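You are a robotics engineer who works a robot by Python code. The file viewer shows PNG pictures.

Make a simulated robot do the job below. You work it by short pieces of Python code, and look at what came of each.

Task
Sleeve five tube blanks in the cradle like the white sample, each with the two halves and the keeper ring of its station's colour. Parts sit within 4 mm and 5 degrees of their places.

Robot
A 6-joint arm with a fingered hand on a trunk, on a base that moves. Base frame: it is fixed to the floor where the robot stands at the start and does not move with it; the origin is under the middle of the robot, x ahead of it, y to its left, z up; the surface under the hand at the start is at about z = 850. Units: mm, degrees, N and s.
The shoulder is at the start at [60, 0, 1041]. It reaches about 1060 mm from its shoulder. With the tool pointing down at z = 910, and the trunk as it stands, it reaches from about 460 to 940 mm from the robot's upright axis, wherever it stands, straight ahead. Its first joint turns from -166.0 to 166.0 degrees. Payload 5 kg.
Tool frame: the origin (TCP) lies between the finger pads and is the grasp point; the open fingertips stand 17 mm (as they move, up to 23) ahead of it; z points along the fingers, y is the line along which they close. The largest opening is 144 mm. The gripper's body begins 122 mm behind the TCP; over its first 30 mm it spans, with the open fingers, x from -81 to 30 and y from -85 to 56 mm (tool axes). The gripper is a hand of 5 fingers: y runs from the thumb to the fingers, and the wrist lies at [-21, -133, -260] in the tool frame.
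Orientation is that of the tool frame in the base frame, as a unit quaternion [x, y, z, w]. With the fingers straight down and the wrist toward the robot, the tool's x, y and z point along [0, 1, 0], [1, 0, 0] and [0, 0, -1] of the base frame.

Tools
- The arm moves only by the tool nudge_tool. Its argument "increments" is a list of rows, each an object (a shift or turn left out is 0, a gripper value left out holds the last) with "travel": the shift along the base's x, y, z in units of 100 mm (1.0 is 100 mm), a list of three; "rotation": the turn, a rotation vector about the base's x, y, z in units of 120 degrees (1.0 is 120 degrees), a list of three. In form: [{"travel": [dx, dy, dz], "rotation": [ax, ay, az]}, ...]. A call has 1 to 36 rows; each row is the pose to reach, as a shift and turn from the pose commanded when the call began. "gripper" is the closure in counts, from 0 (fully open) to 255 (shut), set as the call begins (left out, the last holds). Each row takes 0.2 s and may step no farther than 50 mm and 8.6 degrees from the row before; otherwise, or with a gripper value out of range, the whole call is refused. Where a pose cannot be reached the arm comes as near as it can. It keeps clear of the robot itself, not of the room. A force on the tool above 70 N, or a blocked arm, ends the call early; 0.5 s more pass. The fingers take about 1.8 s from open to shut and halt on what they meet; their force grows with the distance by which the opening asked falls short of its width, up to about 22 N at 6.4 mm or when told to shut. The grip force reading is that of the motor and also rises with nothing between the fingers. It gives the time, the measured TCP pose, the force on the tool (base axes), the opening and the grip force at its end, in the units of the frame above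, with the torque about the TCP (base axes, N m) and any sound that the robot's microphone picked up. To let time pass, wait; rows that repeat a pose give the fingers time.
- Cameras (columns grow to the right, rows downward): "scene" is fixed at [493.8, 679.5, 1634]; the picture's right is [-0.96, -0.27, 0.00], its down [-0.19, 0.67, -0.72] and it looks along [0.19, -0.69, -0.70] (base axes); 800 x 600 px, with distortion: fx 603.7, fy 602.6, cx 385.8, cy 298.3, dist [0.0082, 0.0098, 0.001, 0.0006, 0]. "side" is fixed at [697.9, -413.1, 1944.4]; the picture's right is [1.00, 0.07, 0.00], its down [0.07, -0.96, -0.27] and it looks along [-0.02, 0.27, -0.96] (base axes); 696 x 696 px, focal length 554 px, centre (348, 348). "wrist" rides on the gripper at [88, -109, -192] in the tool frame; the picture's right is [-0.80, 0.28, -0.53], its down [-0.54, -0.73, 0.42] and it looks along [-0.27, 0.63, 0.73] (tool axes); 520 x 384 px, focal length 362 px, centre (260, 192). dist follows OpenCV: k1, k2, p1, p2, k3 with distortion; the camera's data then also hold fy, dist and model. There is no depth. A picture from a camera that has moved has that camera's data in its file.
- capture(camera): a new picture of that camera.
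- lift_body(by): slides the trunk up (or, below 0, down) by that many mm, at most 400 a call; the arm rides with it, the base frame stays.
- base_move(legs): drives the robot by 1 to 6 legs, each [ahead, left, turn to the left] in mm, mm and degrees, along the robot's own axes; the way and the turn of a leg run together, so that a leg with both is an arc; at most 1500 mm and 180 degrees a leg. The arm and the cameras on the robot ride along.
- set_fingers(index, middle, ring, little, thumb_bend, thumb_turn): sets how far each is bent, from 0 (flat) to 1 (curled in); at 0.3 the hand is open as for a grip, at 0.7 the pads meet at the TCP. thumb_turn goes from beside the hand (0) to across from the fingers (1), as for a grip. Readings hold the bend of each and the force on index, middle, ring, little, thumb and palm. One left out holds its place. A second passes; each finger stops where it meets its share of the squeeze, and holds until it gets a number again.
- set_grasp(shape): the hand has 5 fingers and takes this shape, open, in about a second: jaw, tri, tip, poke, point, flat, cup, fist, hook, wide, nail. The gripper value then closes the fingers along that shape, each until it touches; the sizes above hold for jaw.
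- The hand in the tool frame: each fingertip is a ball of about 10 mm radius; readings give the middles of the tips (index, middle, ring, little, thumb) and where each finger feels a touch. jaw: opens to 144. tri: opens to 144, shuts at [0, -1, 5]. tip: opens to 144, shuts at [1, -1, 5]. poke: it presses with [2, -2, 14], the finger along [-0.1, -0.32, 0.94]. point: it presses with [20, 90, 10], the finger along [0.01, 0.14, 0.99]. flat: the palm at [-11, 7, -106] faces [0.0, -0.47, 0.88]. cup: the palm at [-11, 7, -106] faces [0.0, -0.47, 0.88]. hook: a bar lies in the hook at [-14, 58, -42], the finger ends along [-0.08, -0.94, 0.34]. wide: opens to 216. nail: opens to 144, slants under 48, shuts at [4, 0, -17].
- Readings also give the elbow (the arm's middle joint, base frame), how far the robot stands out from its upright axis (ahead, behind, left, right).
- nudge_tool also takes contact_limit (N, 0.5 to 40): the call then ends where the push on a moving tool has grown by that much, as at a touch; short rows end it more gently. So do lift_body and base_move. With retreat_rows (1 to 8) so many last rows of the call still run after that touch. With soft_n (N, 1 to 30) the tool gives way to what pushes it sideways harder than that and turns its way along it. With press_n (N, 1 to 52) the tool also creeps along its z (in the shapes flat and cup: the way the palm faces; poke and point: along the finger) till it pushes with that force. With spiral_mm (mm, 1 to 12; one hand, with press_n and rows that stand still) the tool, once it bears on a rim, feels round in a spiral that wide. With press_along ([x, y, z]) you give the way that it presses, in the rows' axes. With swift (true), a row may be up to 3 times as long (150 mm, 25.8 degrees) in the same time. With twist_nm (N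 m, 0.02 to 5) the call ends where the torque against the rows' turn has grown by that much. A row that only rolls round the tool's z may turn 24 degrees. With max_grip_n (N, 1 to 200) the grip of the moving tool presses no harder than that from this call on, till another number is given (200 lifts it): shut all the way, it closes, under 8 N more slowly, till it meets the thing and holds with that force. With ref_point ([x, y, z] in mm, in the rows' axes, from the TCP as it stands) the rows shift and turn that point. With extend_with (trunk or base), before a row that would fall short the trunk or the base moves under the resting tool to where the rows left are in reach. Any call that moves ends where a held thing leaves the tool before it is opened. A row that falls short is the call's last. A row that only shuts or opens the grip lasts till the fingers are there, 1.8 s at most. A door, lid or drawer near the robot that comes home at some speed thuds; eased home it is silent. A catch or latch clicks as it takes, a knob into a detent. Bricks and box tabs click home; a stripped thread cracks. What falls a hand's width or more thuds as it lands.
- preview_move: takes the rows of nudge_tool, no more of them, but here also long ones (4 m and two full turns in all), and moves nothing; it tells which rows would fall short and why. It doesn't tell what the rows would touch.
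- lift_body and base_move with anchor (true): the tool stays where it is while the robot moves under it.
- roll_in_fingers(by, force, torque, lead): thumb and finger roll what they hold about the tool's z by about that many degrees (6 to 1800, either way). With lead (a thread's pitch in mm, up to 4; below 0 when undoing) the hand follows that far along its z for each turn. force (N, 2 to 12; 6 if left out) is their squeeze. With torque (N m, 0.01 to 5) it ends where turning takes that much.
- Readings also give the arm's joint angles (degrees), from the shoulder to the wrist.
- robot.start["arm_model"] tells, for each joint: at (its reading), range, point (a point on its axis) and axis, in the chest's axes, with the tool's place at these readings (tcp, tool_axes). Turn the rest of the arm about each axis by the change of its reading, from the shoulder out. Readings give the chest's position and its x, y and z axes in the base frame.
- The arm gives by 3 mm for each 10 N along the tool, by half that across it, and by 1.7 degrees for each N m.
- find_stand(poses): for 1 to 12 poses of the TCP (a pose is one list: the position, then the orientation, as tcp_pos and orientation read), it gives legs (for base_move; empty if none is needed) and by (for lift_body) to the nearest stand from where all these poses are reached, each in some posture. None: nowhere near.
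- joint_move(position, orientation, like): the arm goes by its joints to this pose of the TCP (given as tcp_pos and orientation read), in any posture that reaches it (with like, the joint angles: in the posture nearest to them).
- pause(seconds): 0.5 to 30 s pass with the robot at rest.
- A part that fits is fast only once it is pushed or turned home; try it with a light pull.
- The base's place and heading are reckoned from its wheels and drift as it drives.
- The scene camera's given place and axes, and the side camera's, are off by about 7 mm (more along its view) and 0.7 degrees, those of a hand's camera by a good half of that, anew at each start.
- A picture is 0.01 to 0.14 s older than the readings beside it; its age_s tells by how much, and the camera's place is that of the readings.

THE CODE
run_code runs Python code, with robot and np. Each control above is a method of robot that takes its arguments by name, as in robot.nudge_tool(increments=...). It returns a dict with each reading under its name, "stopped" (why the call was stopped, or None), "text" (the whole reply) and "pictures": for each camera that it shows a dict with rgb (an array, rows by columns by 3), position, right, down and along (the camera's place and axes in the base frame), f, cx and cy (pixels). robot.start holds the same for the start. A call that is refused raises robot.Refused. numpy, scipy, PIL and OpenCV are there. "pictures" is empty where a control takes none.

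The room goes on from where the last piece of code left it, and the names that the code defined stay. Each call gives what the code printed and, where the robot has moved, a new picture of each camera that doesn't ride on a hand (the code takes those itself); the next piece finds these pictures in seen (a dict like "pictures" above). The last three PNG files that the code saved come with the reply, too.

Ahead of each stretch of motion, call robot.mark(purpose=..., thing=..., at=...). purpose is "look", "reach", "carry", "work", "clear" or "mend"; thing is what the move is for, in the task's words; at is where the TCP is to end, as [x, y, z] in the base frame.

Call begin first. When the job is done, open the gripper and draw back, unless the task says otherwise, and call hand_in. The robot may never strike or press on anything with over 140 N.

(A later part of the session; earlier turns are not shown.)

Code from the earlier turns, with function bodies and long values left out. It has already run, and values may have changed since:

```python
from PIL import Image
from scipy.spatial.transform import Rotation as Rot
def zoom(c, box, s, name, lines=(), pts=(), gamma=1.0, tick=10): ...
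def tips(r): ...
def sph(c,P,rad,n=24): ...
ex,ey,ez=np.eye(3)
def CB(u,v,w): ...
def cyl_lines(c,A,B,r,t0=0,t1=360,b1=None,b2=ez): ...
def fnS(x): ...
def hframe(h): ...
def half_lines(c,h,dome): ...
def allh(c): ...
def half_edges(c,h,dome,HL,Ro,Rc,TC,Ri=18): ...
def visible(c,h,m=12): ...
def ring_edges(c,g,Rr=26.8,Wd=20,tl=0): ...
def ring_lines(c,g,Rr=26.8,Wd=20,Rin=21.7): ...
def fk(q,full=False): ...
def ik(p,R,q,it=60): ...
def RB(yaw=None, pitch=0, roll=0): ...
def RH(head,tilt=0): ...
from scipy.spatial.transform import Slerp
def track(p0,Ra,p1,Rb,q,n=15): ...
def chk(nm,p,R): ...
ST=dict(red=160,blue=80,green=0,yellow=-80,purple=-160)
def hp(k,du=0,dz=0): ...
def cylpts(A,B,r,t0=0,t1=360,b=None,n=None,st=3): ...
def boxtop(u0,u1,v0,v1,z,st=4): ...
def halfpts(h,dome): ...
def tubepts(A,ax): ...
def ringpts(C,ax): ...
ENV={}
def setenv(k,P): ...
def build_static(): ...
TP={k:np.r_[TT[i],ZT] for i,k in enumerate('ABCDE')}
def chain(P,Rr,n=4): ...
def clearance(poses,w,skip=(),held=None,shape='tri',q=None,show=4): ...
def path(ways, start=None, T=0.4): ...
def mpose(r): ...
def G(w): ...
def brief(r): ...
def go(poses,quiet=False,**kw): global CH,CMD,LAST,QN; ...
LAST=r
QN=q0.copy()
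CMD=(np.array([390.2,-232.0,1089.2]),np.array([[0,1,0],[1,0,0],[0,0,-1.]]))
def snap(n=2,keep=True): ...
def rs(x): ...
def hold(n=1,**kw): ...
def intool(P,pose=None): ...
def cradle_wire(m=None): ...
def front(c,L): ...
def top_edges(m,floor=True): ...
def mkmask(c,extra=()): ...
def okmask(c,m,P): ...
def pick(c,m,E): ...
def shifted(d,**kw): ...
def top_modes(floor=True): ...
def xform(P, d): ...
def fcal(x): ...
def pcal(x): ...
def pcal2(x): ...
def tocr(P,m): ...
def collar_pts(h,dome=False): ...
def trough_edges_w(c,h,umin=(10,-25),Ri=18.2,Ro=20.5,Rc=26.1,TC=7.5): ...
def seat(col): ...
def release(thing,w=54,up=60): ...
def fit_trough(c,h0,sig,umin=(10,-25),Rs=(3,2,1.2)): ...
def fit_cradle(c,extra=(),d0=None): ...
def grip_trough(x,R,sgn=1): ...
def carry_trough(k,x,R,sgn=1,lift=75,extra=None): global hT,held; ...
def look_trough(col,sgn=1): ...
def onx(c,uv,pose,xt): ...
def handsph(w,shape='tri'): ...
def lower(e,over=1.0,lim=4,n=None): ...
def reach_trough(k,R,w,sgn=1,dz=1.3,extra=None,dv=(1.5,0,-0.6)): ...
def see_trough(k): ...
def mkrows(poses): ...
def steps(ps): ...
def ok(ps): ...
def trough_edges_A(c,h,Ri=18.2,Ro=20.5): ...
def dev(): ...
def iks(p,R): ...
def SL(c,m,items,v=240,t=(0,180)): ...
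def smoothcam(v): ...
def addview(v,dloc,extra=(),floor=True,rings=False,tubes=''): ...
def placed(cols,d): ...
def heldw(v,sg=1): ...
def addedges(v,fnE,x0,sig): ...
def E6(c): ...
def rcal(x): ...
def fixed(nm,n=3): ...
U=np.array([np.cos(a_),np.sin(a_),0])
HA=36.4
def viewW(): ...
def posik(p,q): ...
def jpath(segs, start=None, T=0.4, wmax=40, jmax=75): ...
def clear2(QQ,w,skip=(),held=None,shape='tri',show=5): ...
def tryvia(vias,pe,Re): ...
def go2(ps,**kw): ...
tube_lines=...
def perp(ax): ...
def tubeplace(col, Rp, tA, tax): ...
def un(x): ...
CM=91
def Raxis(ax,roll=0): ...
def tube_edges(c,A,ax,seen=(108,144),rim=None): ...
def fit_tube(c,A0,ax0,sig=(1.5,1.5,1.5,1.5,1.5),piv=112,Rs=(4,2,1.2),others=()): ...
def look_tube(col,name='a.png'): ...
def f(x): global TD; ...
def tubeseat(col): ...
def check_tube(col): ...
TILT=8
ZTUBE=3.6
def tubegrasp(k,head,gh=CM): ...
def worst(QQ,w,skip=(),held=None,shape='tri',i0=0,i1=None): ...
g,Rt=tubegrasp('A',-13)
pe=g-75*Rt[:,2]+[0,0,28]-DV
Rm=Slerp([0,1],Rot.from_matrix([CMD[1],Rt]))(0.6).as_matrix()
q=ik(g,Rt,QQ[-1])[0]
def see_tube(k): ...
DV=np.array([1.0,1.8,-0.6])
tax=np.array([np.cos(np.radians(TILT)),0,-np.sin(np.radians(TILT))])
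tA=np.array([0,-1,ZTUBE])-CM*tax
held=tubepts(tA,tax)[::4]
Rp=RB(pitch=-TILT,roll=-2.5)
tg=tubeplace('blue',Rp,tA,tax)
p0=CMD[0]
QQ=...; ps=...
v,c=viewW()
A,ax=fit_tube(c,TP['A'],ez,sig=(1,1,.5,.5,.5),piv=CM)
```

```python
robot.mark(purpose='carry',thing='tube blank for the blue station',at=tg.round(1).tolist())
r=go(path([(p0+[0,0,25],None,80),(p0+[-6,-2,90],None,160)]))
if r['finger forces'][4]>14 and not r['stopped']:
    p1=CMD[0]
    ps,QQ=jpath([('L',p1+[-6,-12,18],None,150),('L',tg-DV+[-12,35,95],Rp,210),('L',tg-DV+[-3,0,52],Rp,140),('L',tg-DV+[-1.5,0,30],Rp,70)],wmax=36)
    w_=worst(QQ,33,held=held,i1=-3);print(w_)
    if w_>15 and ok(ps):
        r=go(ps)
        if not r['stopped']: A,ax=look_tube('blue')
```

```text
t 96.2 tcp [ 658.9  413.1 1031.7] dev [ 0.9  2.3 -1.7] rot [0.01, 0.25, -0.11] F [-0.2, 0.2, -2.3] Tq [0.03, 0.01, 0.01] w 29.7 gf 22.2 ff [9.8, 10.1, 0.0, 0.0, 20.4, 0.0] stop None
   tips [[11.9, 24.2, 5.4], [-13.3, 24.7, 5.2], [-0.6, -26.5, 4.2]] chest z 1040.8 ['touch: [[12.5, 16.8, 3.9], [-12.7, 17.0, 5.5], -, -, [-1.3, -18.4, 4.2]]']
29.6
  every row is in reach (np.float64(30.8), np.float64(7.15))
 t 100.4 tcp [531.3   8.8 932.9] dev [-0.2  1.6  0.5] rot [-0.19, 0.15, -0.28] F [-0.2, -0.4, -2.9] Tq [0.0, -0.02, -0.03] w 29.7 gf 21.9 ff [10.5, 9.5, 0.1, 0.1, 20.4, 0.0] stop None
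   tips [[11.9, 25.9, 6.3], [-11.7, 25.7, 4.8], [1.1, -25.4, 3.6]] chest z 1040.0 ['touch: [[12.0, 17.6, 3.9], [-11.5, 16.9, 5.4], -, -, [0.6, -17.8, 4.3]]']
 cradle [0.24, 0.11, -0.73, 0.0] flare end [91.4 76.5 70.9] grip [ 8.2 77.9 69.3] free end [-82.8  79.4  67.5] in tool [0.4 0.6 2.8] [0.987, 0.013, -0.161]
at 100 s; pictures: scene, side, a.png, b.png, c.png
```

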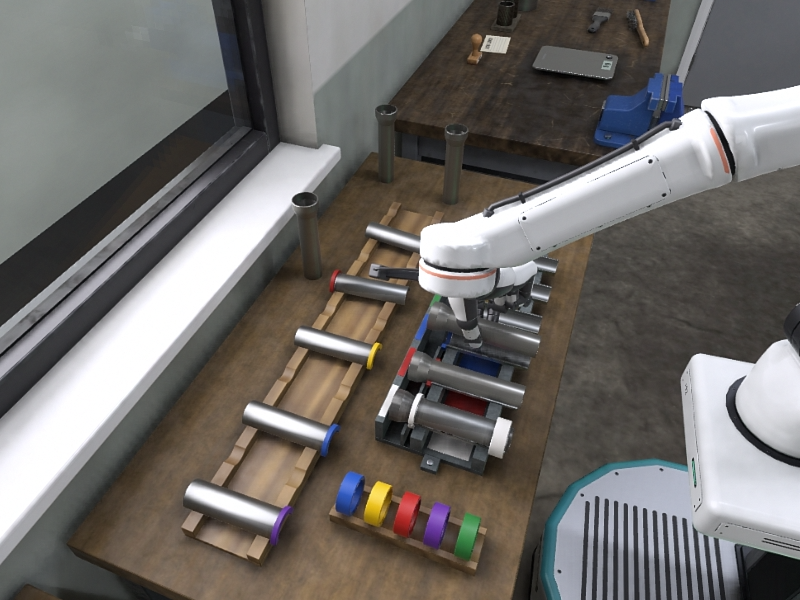

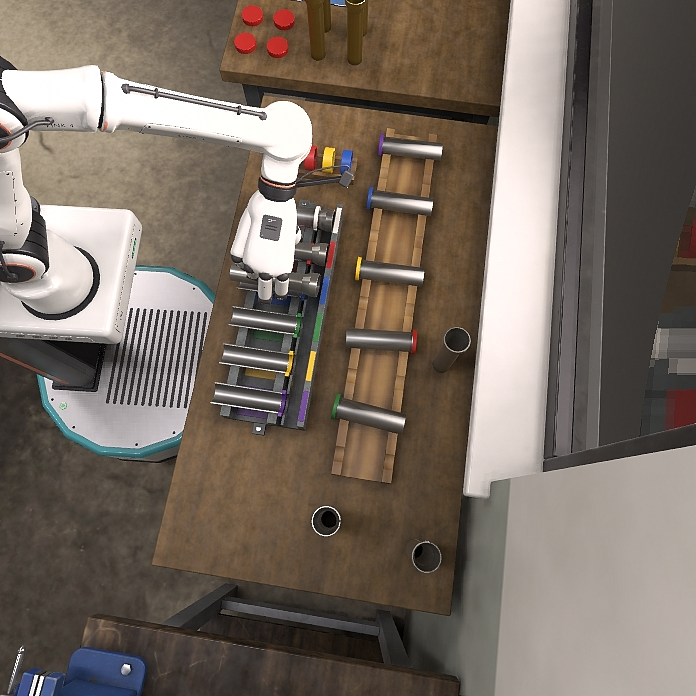

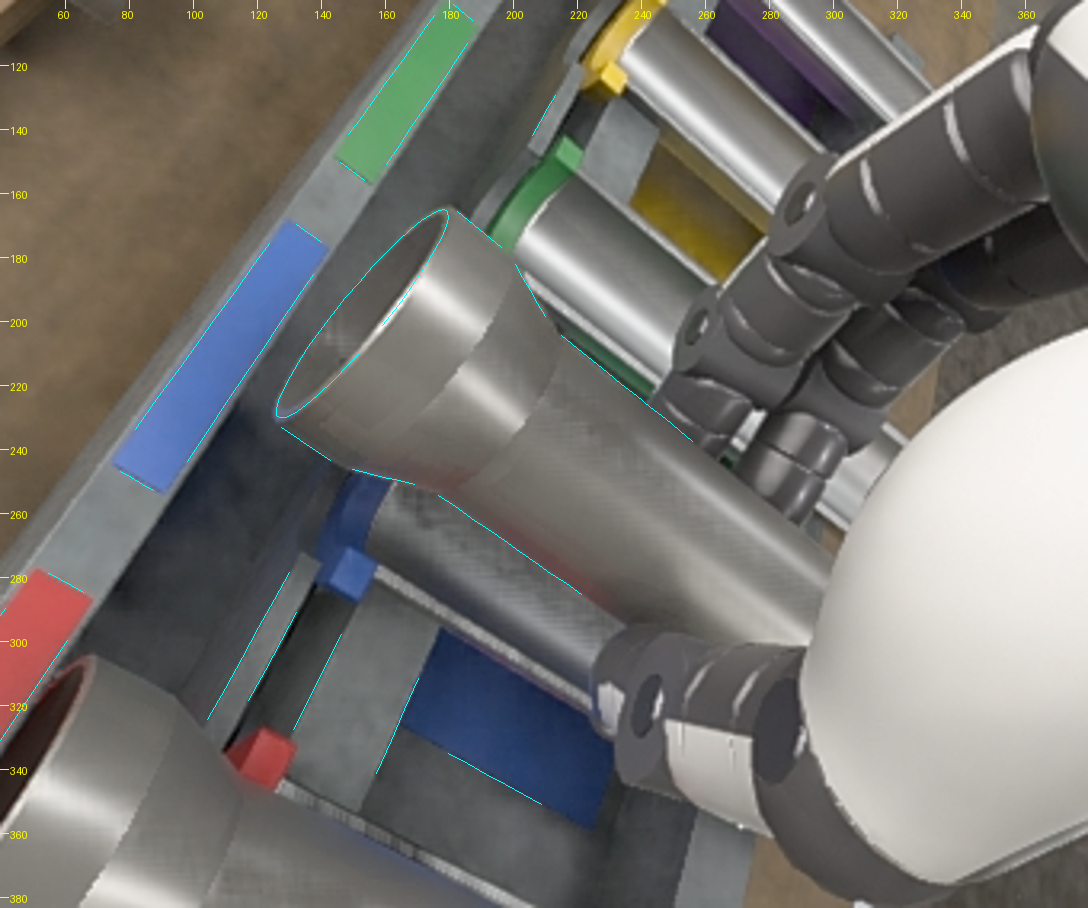

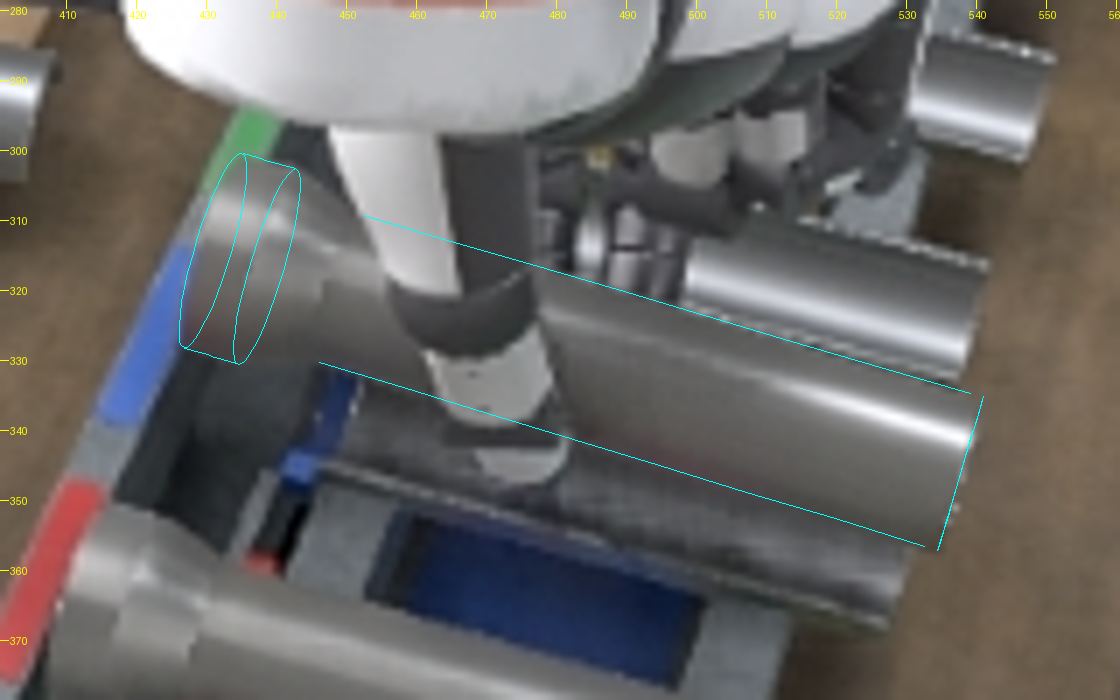

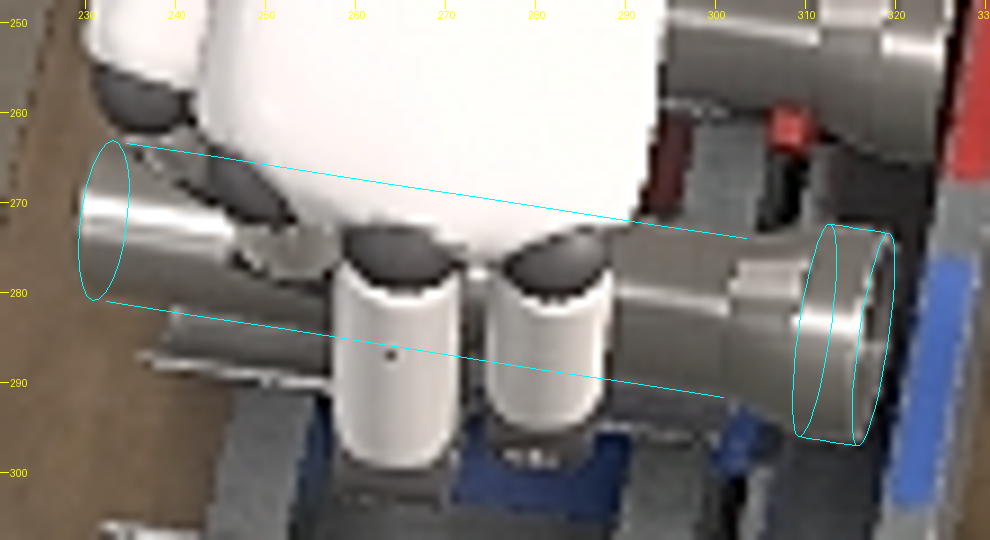

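```python
def rot_to(a,b):
    w=np.cross(a,b);return Rot.from_rotvec(w/max(np.linalg.norm(w),1e-9)*np.arctan2(np.linalg.norm(w),a@b)).as_matrix()
def seat_tube(col,A,ax,w=48):
    dR=rot_to(ax,U);R1=dR@CMD[1];pm=CMD[0]+DV
    mid=A+CM*ax;tgt=CB(-80.6+CM,ST[col],0)
    # TCP after the turn about the tube's middle, then the shift
    p1=CMD[0]+(dR-np.eye(3))@(pm-mid);sh=tgt-mid;sh[2]=0;p1=p1+sh
    low=min((R1@t)[2] for t in((12,25,5.8),(-12.3,25,5.3),(0,-26,3.9)))
    tcpz=0.5*(mpose(LAST)[0][2]+pm[2]);D_=tcpz+low-(CB(0,0,HA)[2]+8.5);print(' down',round(D_,1),'drop',round(mid[2]-D_-CB(0,0,HA)[2],1))
    ds=list(np.arange(2.5,D_-1.5,4.6))+[D_]
    r=go([(p1-[0,0,d_],R1) for d_ in ds],contact_limit=3)
    robot.mark(purpose='clear',thing='tube blank for the %s station'%col,at=(CMD[0]+[0,0,60]).round(1).tolist())
    r=hold(gripper=G(w));check_tube(col);setenv('tube_'+col,tubepts(*tubeseat(col)))
DV=np.array([0.6,1.7,-0.4])
seat_tube('blue',A,ax)
```

```text
down 19.5 drop 13.4
 t 101.8 tcp [533.6   9.7 913.5] dev [-0.3  0.5  0.6] rot [-0.17, 0.18, -0.23] F [0.5, 0.6, -2.5] Tq [-0.03, -0.04, -0.01] w 29.7 gf 22.1 ff [10.2, 9.5, 0.1, 0.0, 20.0, 0.0] stop None
   tips [[12.2, 24.8, 5.1], [-11.7, 25.7, 4.8], [0.2, -25.0, 3.6]] chest z 1039.9 ['touch: [[11.7, 17.6, 3.4], [-11.9, 17.9, 5.1], -, -, [0.0, -18.4, 4.1]]']
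 t 103.5 tcp [533.6  10.1 913.9] dev [-0.3  0.9  1. ] rot [-0.17, 0.18, -0.23] F [0.4, -0.3, -0.1] Tq [-0.01, -0.04, 0.02] w 47.0 gf 0.0 ff [0.0, 0.0, 0.1, 0.0, 0.0, 0.1] stop None
   tips [[11.8, 33.6, 6.0], [-12.2, 34.1, 5.8], [0.0, -36.3, 3.8]] chest z 1040.0 []
 seated: flare end [93.9 80.7 38.1] free end [-80.3  81.1  38.1]
at 104 s; pictures: scene, side, a.png
```

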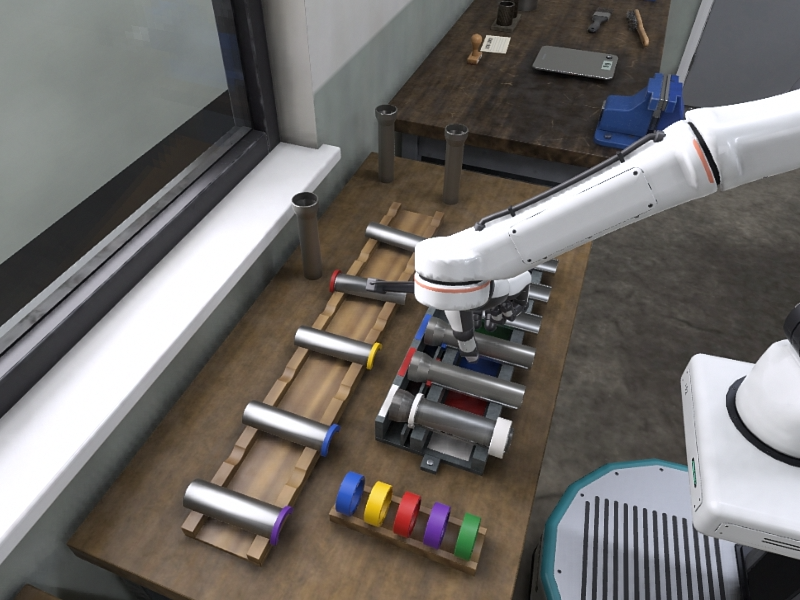

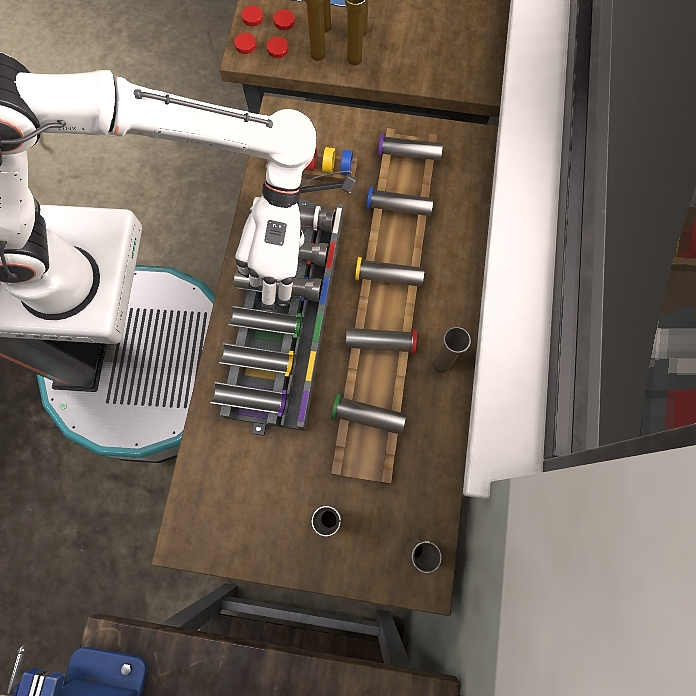

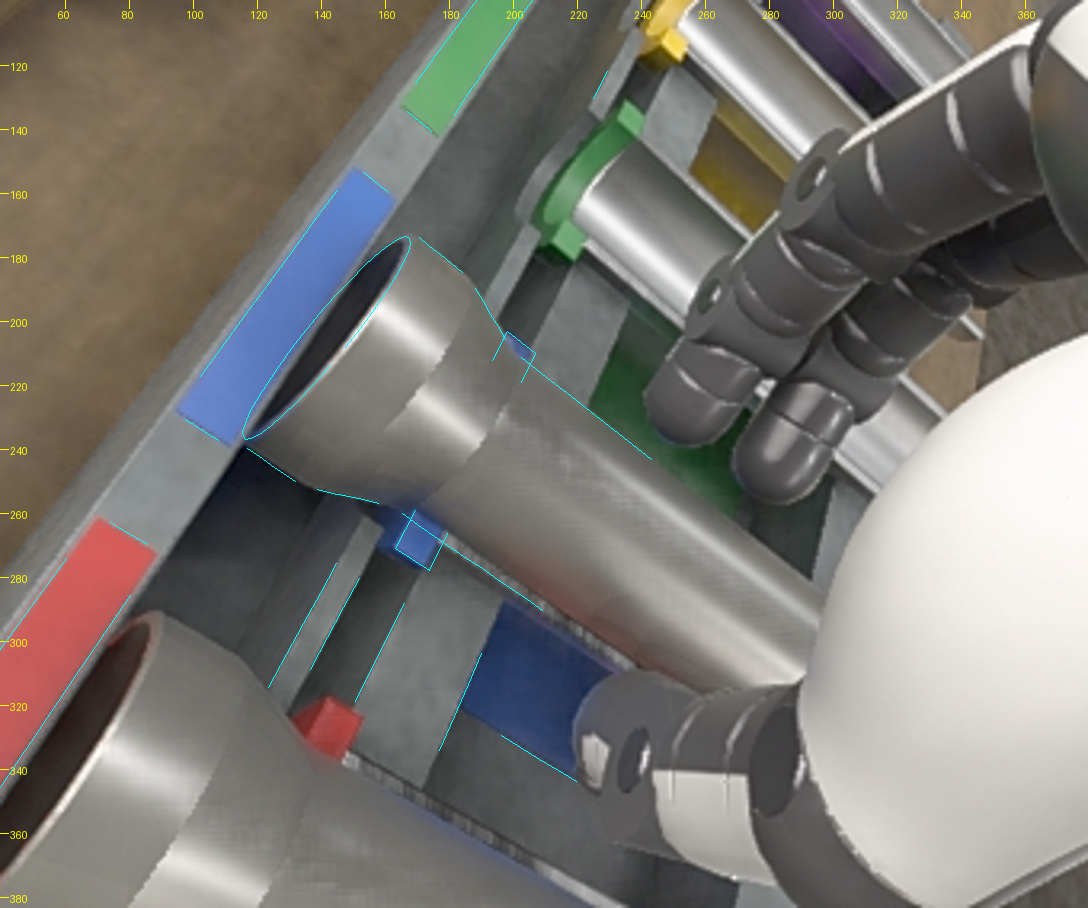

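```python
ZTUBE=4.2
g,Rt=tubegrasp('D',3);p0=CMD[0]
pe=g-80*Rt[:,2]+[0,0,25]-DV
like=[44,35,115,5,-65,108]
ps,QQ=jpath([('L',p0+[0,0,50],None,140),('J',pe,Rt,230,like,[0,0,70]),('L',g-40*Rt[:,2]-DV,Rt,130),('L',g-DV,Rt,70)],jmax=90,wmax=41)
clear2(QQ,60,show=9);ok(ps);print(QQ.round());print(np.array([p for p,_ in ps]).round())
print(robot.preview_move(increments=mkrows(ps))['text'])
```

```text
rows 21 q min [-17. -15. 101. -66. -68.  84.] max [ 51.  36. 136.   6. 103. 112.] | near: [('tubeD', (10.8, 20.0, [0.0, -41.0, 4.0])), ('Tred', (15.3, 0.0, [0.0, -41.0, 4.0])), ('tubeB', (15.4, 0.0, [0.0, -43.0, -2.0])), ('Tgreen', (15.5, 0.0, [12.0, 39.0, 6.0])), ('Tblue', (15.5, 0.0, [0.0, -41.0, 4.0])), ('tube_blue', (15.8, 0.0, [0.0, -41.0, 4.0])), ('cradle', (17.5, 0.0, [12.0, 39.0, 6.0])), ('table', (27.7, 20.0, [-64.0, 27.0, -66.0])), ('Tpurple', (52.0, 20.0, 'arm'))]
  every row is in reach (np.float64(45.6), np.float64(8.11))
[[-17.  20. 102. -65. 101.  89.]
 [-16.  19. 101. -66. 103.  86.]
 [-15.  15. 102. -65. 102.  84.]
 [-11.   8. 107. -62.  93.  85.]
 [ -6.   1. 113. -58.  81.  87.]
 [ -0.  -6. 118. -53.  69.  89.]
 [  6. -10. 123. -49.  57.  91.]
 [ 13. -14. 127. -44.  44.  94.]
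 [ 20. -15. 131. -39.  30.  96.]
 [ 27. -14. 134. -33.  15.  99.]
 [ 34. -11. 136. -28.  -1. 102.]
 [ 40.  -5. 136. -21. -17. 105.]
 [ 45.   4. 135. -15. -34. 108.]
 [ 49.  14. 132.  -9. -50. 110.]
 [ 51.  23. 127.  -4. -62. 112.]
 [ 50.  29. 124.  -0. -68. 112.]
 [ 49.  32. 121.   2. -68. 111.]
 [ 47.  34. 119.   4. -68. 110.]
 [ 46.  35. 118.   5. -67. 110.]
 [ 45.  36. 116.   6. -66. 109.]
 [ 44.  36. 116.   6. -66. 109.]]
[[ 534.    9.  920.]
 [ 534.    9.  940.]
 [ 535.   -3.  965.]
 [ 538.  -28.  984.]
 [ 541.  -59.  999.]
 [ 545.  -90. 1012.]
 [ 548. -122. 1023.]
 [ 552. -155. 1031.]
 [ 556. -192. 1037.]
 [ 561. -230. 1039.]
 [ 566. -272. 1037.]
 [ 571. -316. 1031.]
 [ 575. -360. 1019.]
 [ 579. -403. 1004.]
 [ 585. -435.  985.]
 [ 599. -447.  966.]
 [ 618. -447.  954.]
 [ 633. -446.  947.]
 [ 647. -445.  945.]
 [ 657. -444.  944.]
 [ 661. -444.  943.]]
every row is in reach
fingertips at the last pose, as now bent (base frame): [[670.0, -477.0, 954.0], [667.0, -477.0, 931.0], [577.0, -438.0, 919.0], [563.0, -437.0, 905.0], [663.0, -407.0, 943.0]]
at 104 s; pictures: scene, side
```

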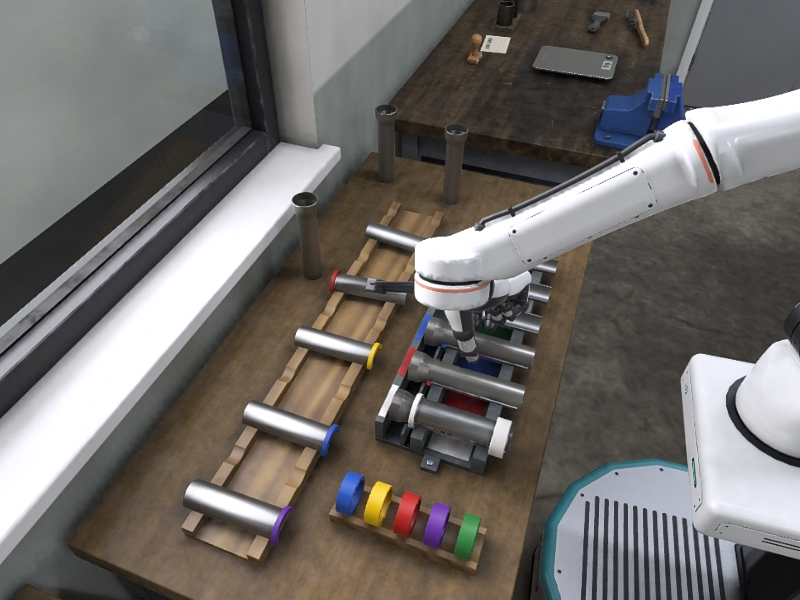

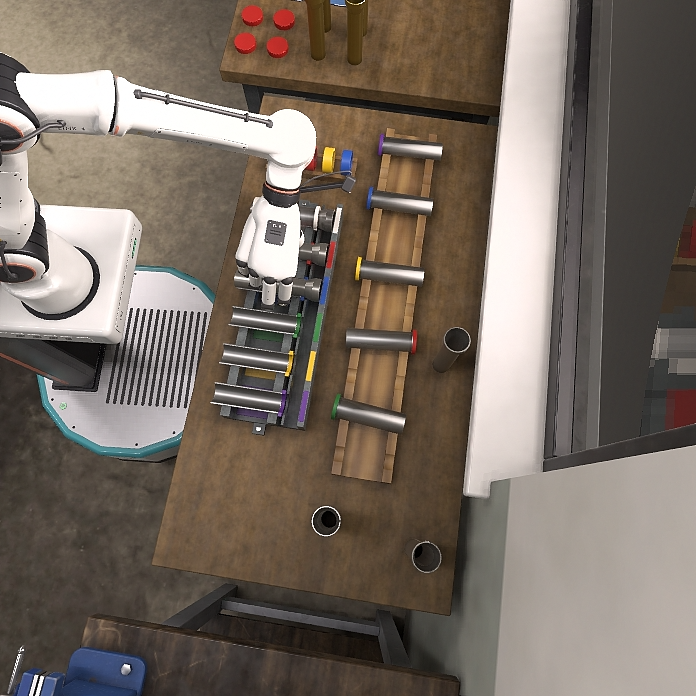

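```python
robot.mark(purpose='reach',thing='tube blank for the green station',at=g.round(1).tolist())
r=go(ps,gripper=G(60));print(QN);see_tube('D')
```

```text
t 109.0 tcp [ 662.9 -443.2  944.9] dev [2.2 1.  1.7] rot [-0.04, 0.27, 0.01] F [-0.3, -0.5, 0.0] Tq [-0.02, 0.02, -0.02] w 57.8 gf 0.1 ff [0.0, 0.0, 0.0, 0.0, 0.0, 0.0] stop None
   tips [[12.5, 39.6, 6.1], [-12.7, 39.9, 5.7], [-0.2, -41.9, 4.0]] chest z 1039.9 []
[ 44.1  35.6 116.4   6.1 -65.5 108.3]
 tube off [-0.5  0.1 -0.5] in tool [-2.8 -2.   2.4] model in tool [-2.2 -1.8  2.9]
at 109 s; pictures: scene, side, a.png
```

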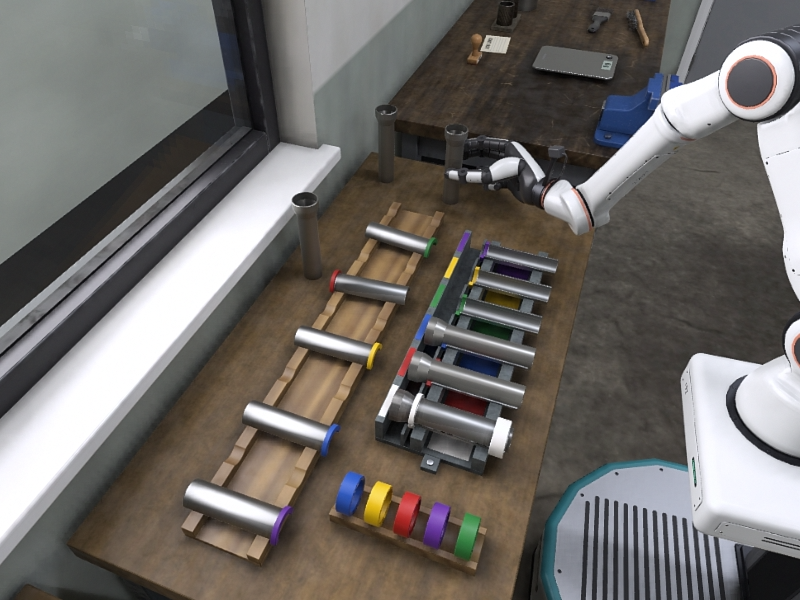

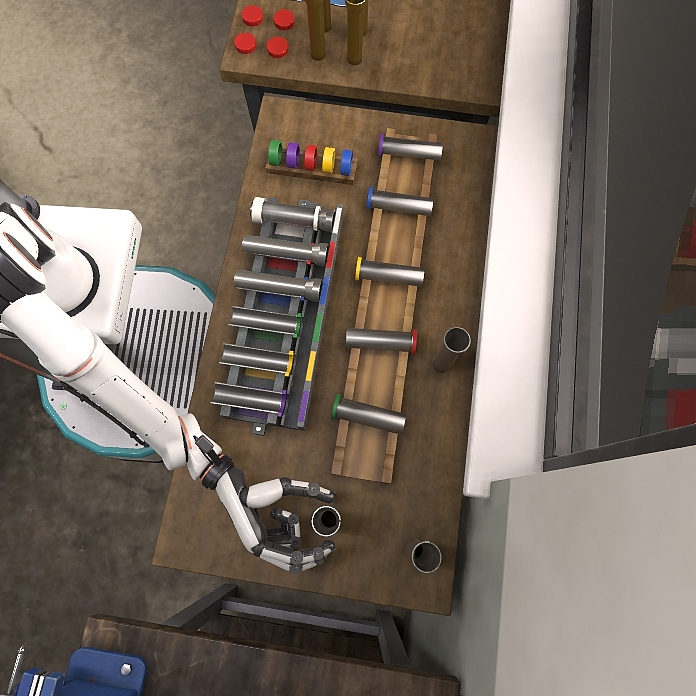

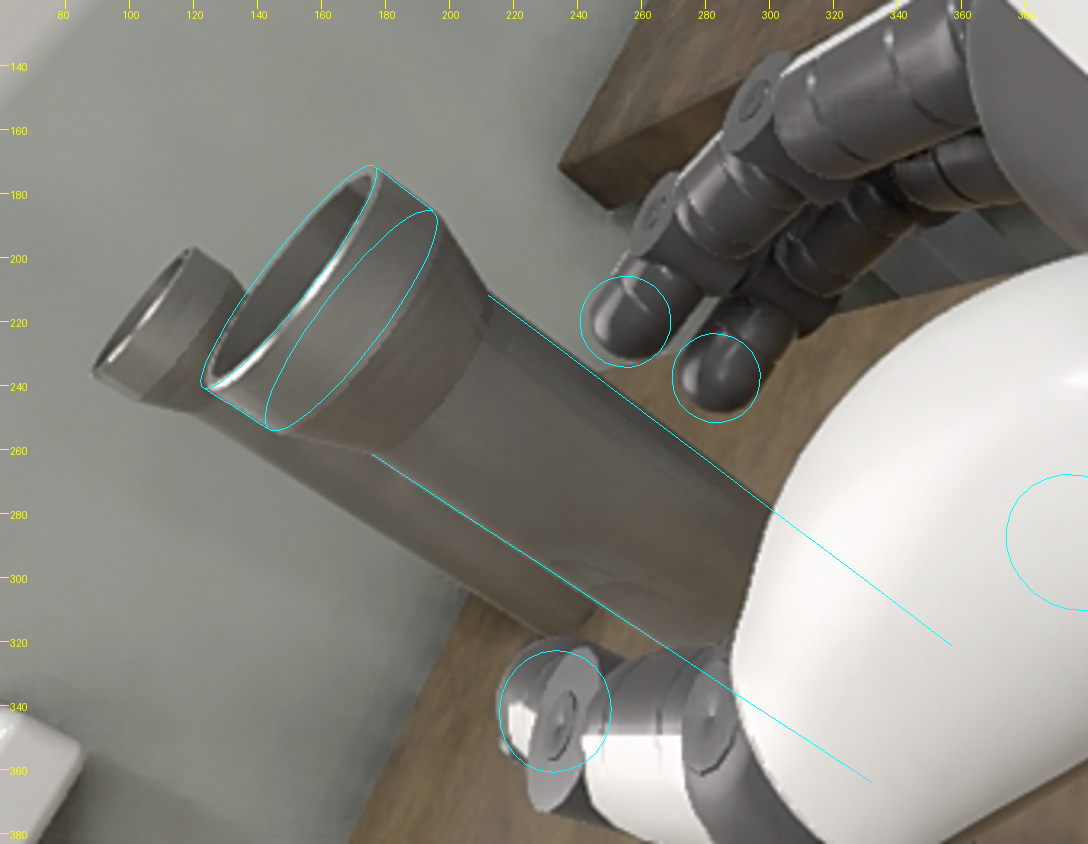

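```python
def grip_tube(k,cur):
    # cur: where the tube's centre of mass stands in the tool now
    corr=CMD[1]@(np.array(cur)-[0,-1,ZTUBE]);corr=np.clip(corr,-3,3)
    return go([(CMD[0]+corr,CMD[1])]*6,gripper=255,max_grip_n=200)
def plan_carry_tube(k,col,segs):
    global held,tA,tax,Rp,tg
    tax=CMD[1].T@ez;tA=np.array([0,-1,ZTUBE])-CM*tax;held=tubepts(tA,tax)[::4];setenv('tube'+k,None)
    Rp=RB(pitch=np.degrees(np.arcsin(tax[2])),roll=-4);tg=tubeplace(col,Rp,tA,tax)
    ps,QQ=jpath(segs(CMD[0],tg-DV,Rp)+[('L',tg-DV+[-3,0,52],Rp,140),('L',tg-DV+[-1,0,29],Rp,70)],wmax=36,jmax=80)
    clear2(QQ,33,held=held,show=7);w_=worst(QQ,33,held=held,i0=4,i1=-3);print(' worst',w_)
    robot.mark(purpose='carry',thing='tube blank for the %s station'%col,at=tg.round(1).tolist())
    return ps,w_
r=grip_tube('D',(-1.8,-1.8,3.0))
ps,w_=plan_carry_tube('D','green',lambda p0,t,Rp:[('L',p0+[0,0,25],None,70),('L',p0+[-4,0,85],None,160),('J',t+[-8,-25,90],Rp,210,[-8,20,100,-66,98,86],[0,0,45])])
if w_>15 and r['finger forces'][4]>14 and ok(ps):
    r=go(ps);print(QN)
    if not r['stopped']: A,ax=look_tube('green')
```

```text
t 110.7 tcp [ 659.7 -441.1  942.8] dev [0.5 2.4 1.2] rot [0.05, 0.28, 0.08] F [1.1, 0.3, 0.4] Tq [-0.02, -0.01, 0.0] w 31.2 gf 21.6 ff [10.2, 8.4, 0.1, 0.0, 19.3, 0.0] stop None
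   tips [[12.4, 24.1, 4.9], [-13.7, 25.1, 4.8], [-0.5, -26.5, 4.1]] chest z 1039.9 ['touch: [[11.5, 17.4, 4.5], [-13.5, 17.2, 5.8], -, -, [0.0, -17.9, 4.8]]']
 rows 22 q min [ -9.  -9. 106. -69. -66.  80.] max [ 45.  35. 126.   6. 100. 109.] | near: [('held-table', (3.4, 0.0)), ('held-cradle', (4.5, 21.0)), ('held-Tgreen', (16.9, 21.0)), ('Tgreen', (18.3, 21.0, [0.0, -28.0, 4.0])), ('cradle', (29.0, 21.0, [12.0, 26.0, 6.0])), ('table', (29.9, 0.0, [-64.0, 27.0, -66.0])), ('Tyellow', (31.8, 21.0, [12.0, 30.0, 2.0]))]
 worst 33.8
  every row is in reach (np.float64(34.2), np.float64(7.26))
 t 116.0 tcp [526.2 -72.3 931.7] dev [ 1.3 -0.1 -0.1] rot [-0.27, 0.1, 0.18] F [0.2, 0.1, -3.8] Tq [-0.01, -0.01, -0.03] w 30.3 gf 22.0 ff [10.6, 8.1, 0.0, 0.0, 19.3, 0.1] stop None
   tips [[12.2, 24.8, 4.6], [-13.7, 25.1, 4.8], [-0.5, -26.5, 4.1]] chest z 1041.4 ['touch: [[12.1, 17.4, 4.7], [-13.3, 16.7, 7.0], -, -, [-0.5, -17.9, 4.7]]']
[ -8.9  15.8 106.8 -67.3  95.9  87.4]
 cradle [-0.55, 0.22, -0.04, 0.03] flare end [93.8 -2.  67.5] grip [10.6 -2.3 65.7] free end [-80.4  -2.6  63.6] in tool [-0.2 -0.8  4.6] [0.987, 0.001, -0.163]
at 116 s; pictures: scene, side, a.png, b.png, c.png
```

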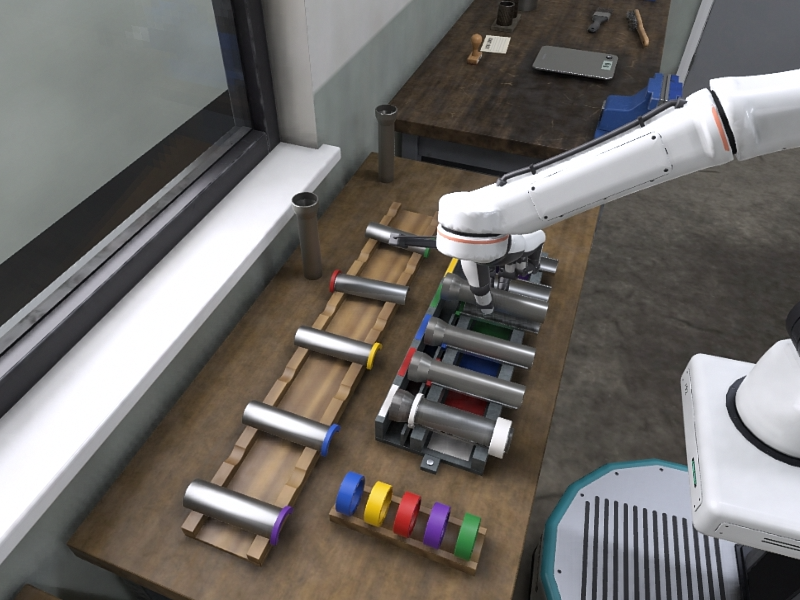

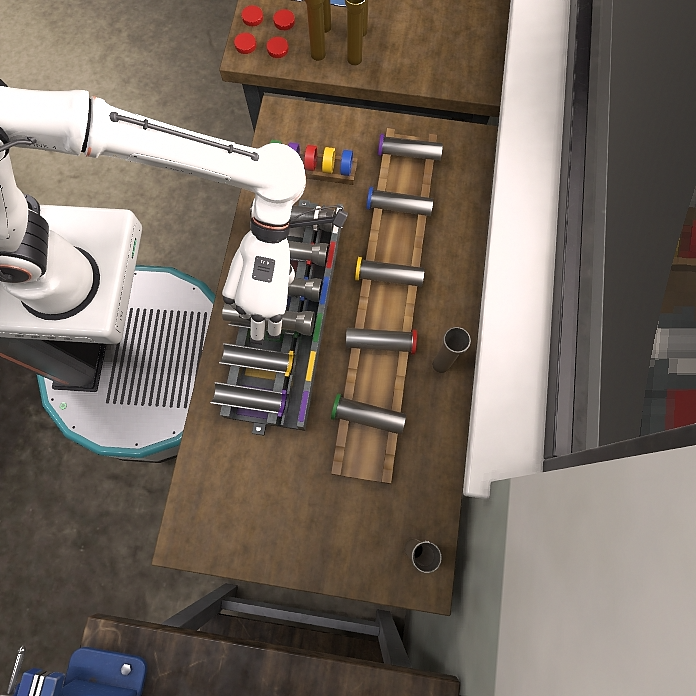

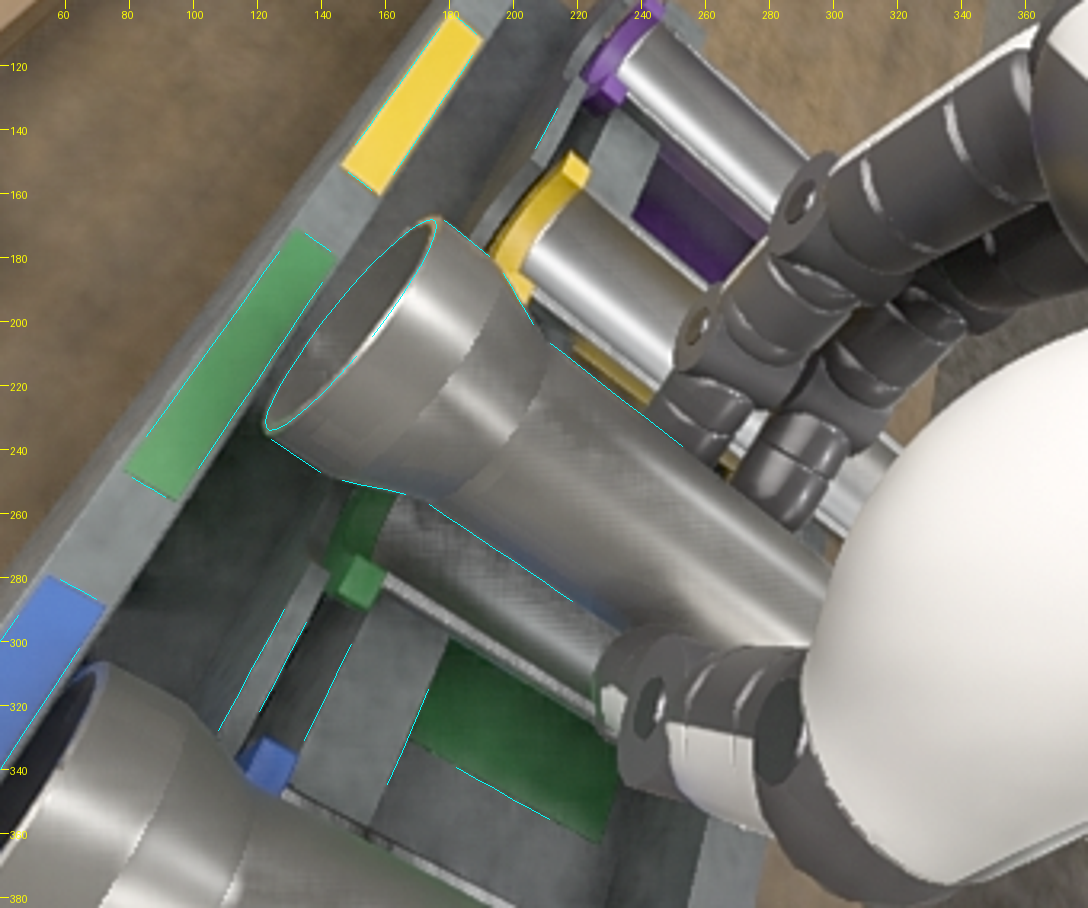

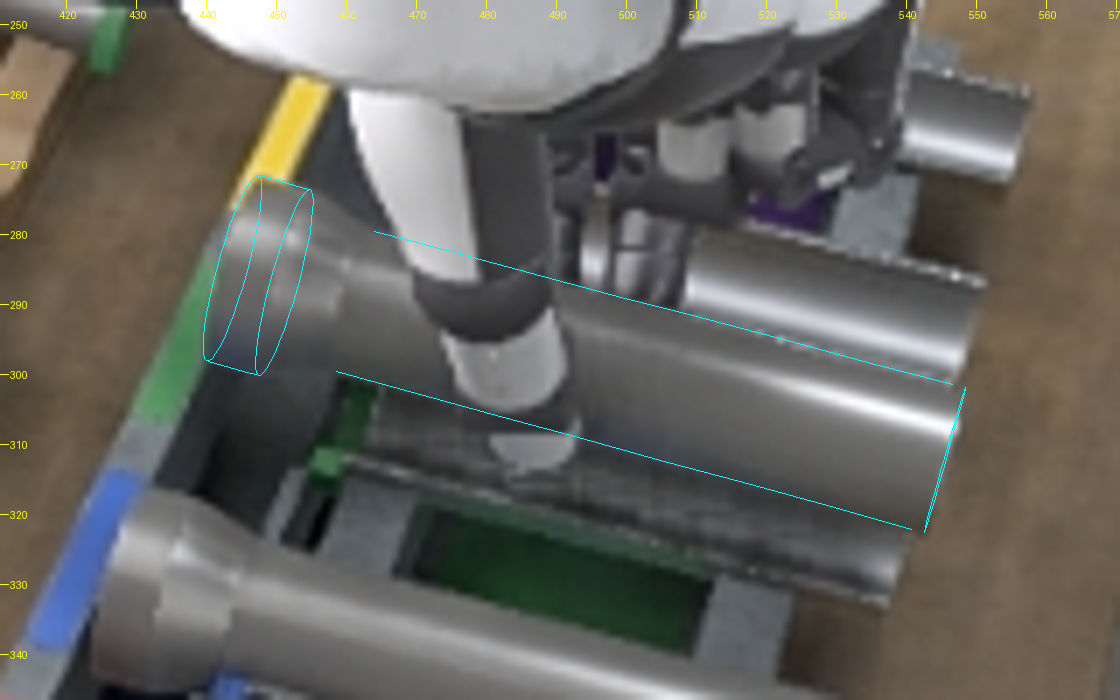

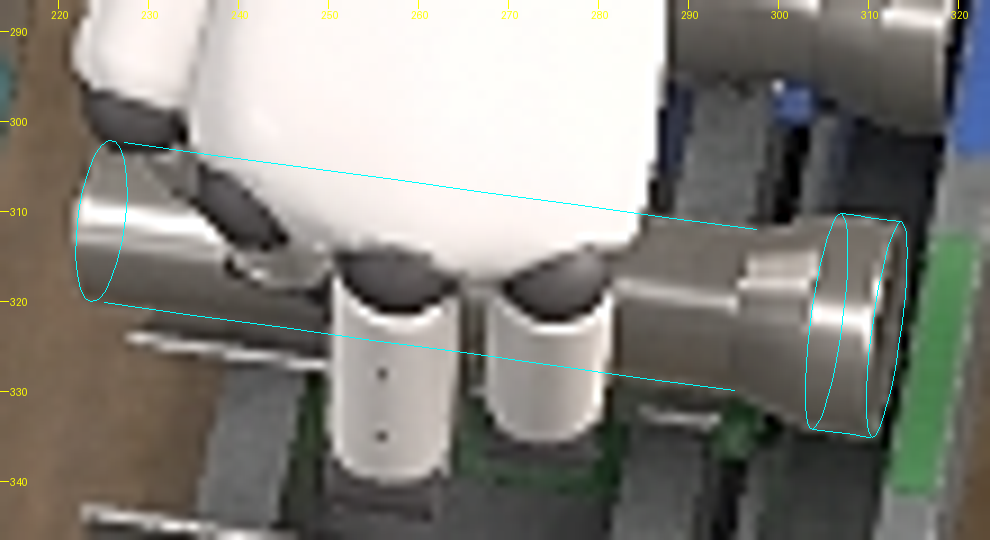

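```python
DV=np.array([0.8,1.0,0.2])
seat_tube('green',A,ax)
Image.open('a.png').save('b.png')
g,Rt=tubegrasp('E',0);p0=CMD[0];DV=np.array([1.4,1.2,0.5])
pe=g-85*Rt[:,2]+[0,0,30]-DV
ps,QQ=jpath([('L',p0+[0,0,50],None,140),('J',pe,Rt,230,[36,50,85,15,-48,95],[-30,0,65]),('L',g-40*Rt[:,2]-DV,Rt,130),('L',g-DV,Rt,70)],jmax=90,wmax=41)
clear2(QQ,60,show=9);w_=worst(QQ,60,skip=('tubeE',),i0=3);print(w_)
robot.mark(purpose='reach',thing='tube blank for the yellow station',at=g.round(1).tolist())
if w_>20 and ok(ps):
    r=go(ps,gripper=G(60));print(QN);see_tube('E')
```

```text
down 19.6 drop 9.7
 t 117.4 tcp [525.1 -69.8 912. ] dev [ 0.   0.1 -0.3] rot [-0.16, -0.06, -0.32] F [0.7, 0.2, -3.3] Tq [0.01, -0.03, -0.02] w 30.3 gf 21.8 ff [10.6, 8.2, 0.0, 0.0, 19.4, 0.1] stop None
   tips [[12.2, 24.8, 4.6], [-13.7, 25.1, 4.8], [-0.5, -26.5, 4.1]] chest z 1041.4 ['touch: [[11.6, 16.4, 4.6], [-13.1, 17.1, 6.8], -, -, [-0.5, -18.8, 5.4]]']
 t 118.9 tcp [526.9 -68.3 912.5] dev [1.8 1.6 0.2] rot [-0.16, -0.06, -0.32] F [1.3, 0.9, -1.3] Tq [-0.02, 0.01, 0.0] w 48.1 gf 0.1 ff [0.0, 0.0, 0.0, 0.0, 0.0, 0.0] stop None
   tips [[12.1, 33.7, 4.9], [-13.2, 34.3, 5.7], [-1.2, -35.8, 4.1]] chest z 1041.5 []
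 seated: flare end [92.8  0.2 37.6] free end [-81.3   4.2  41.8]
 rows 22 q min [ -9.  -5.  85. -67. -51.  83.] max [ 40.  52. 120.  15.  98. 101.] | near: [('tubeE', (11.4, 21.0, [0.0, -41.0, 4.0])), ('Tblue', (13.9, 0.0, [0.0, -41.0, 4.0])), ('tube_blue', (14.0, 0.0, [0.0, -43.0, -2.0])), ('Tgreen', (14.5, 0.0, [0.0, -41.0, 4.0])), ('tube_green', (15.3, 0.0, [0.0, -41.0, 4.0])), ('Tyellow', (15.6, 0.0, [12.0, 39.0, 6.0])), ('cradle', (18.9, 0.0, [12.0, 39.0, 6.0])), ('table', (27.0, 21.0, [-64.0, 27.0, -66.0])), ('rack', (52.4, 21.0, [-21.0, -81.0, -191.0]))]
27.0
  every row is in reach (np.float64(44.1), np.float64(7.84))
 t 125.1 tcp [ 821.1 -487.3  942.7] dev [0.1 0.5 0.4] rot [0.23, 0.28, -0.26] F [-0.9, -0.4, -1.3] Tq [-0.01, 0.06, 0.02] w 59.8 gf 0.1 ff [0.0, 0.0, 0.0, 0.0, 0.0, 0.1] stop None
   tips [[12.1, 39.9, 5.1], [-12.7, 39.8, 4.9], [0.0, -41.7, 4.1]] chest z 1040.5 []
[ 35.2  51.4  85.   15.6 -46.3  94.8]
 tube off [ 2.3 -0.8 -1.4] in tool [-0.8 -1.4  6.8] model in tool [ 0.3 -1.7  5.5]
at 125 s; pictures: scene, side, b.png, a.png
```

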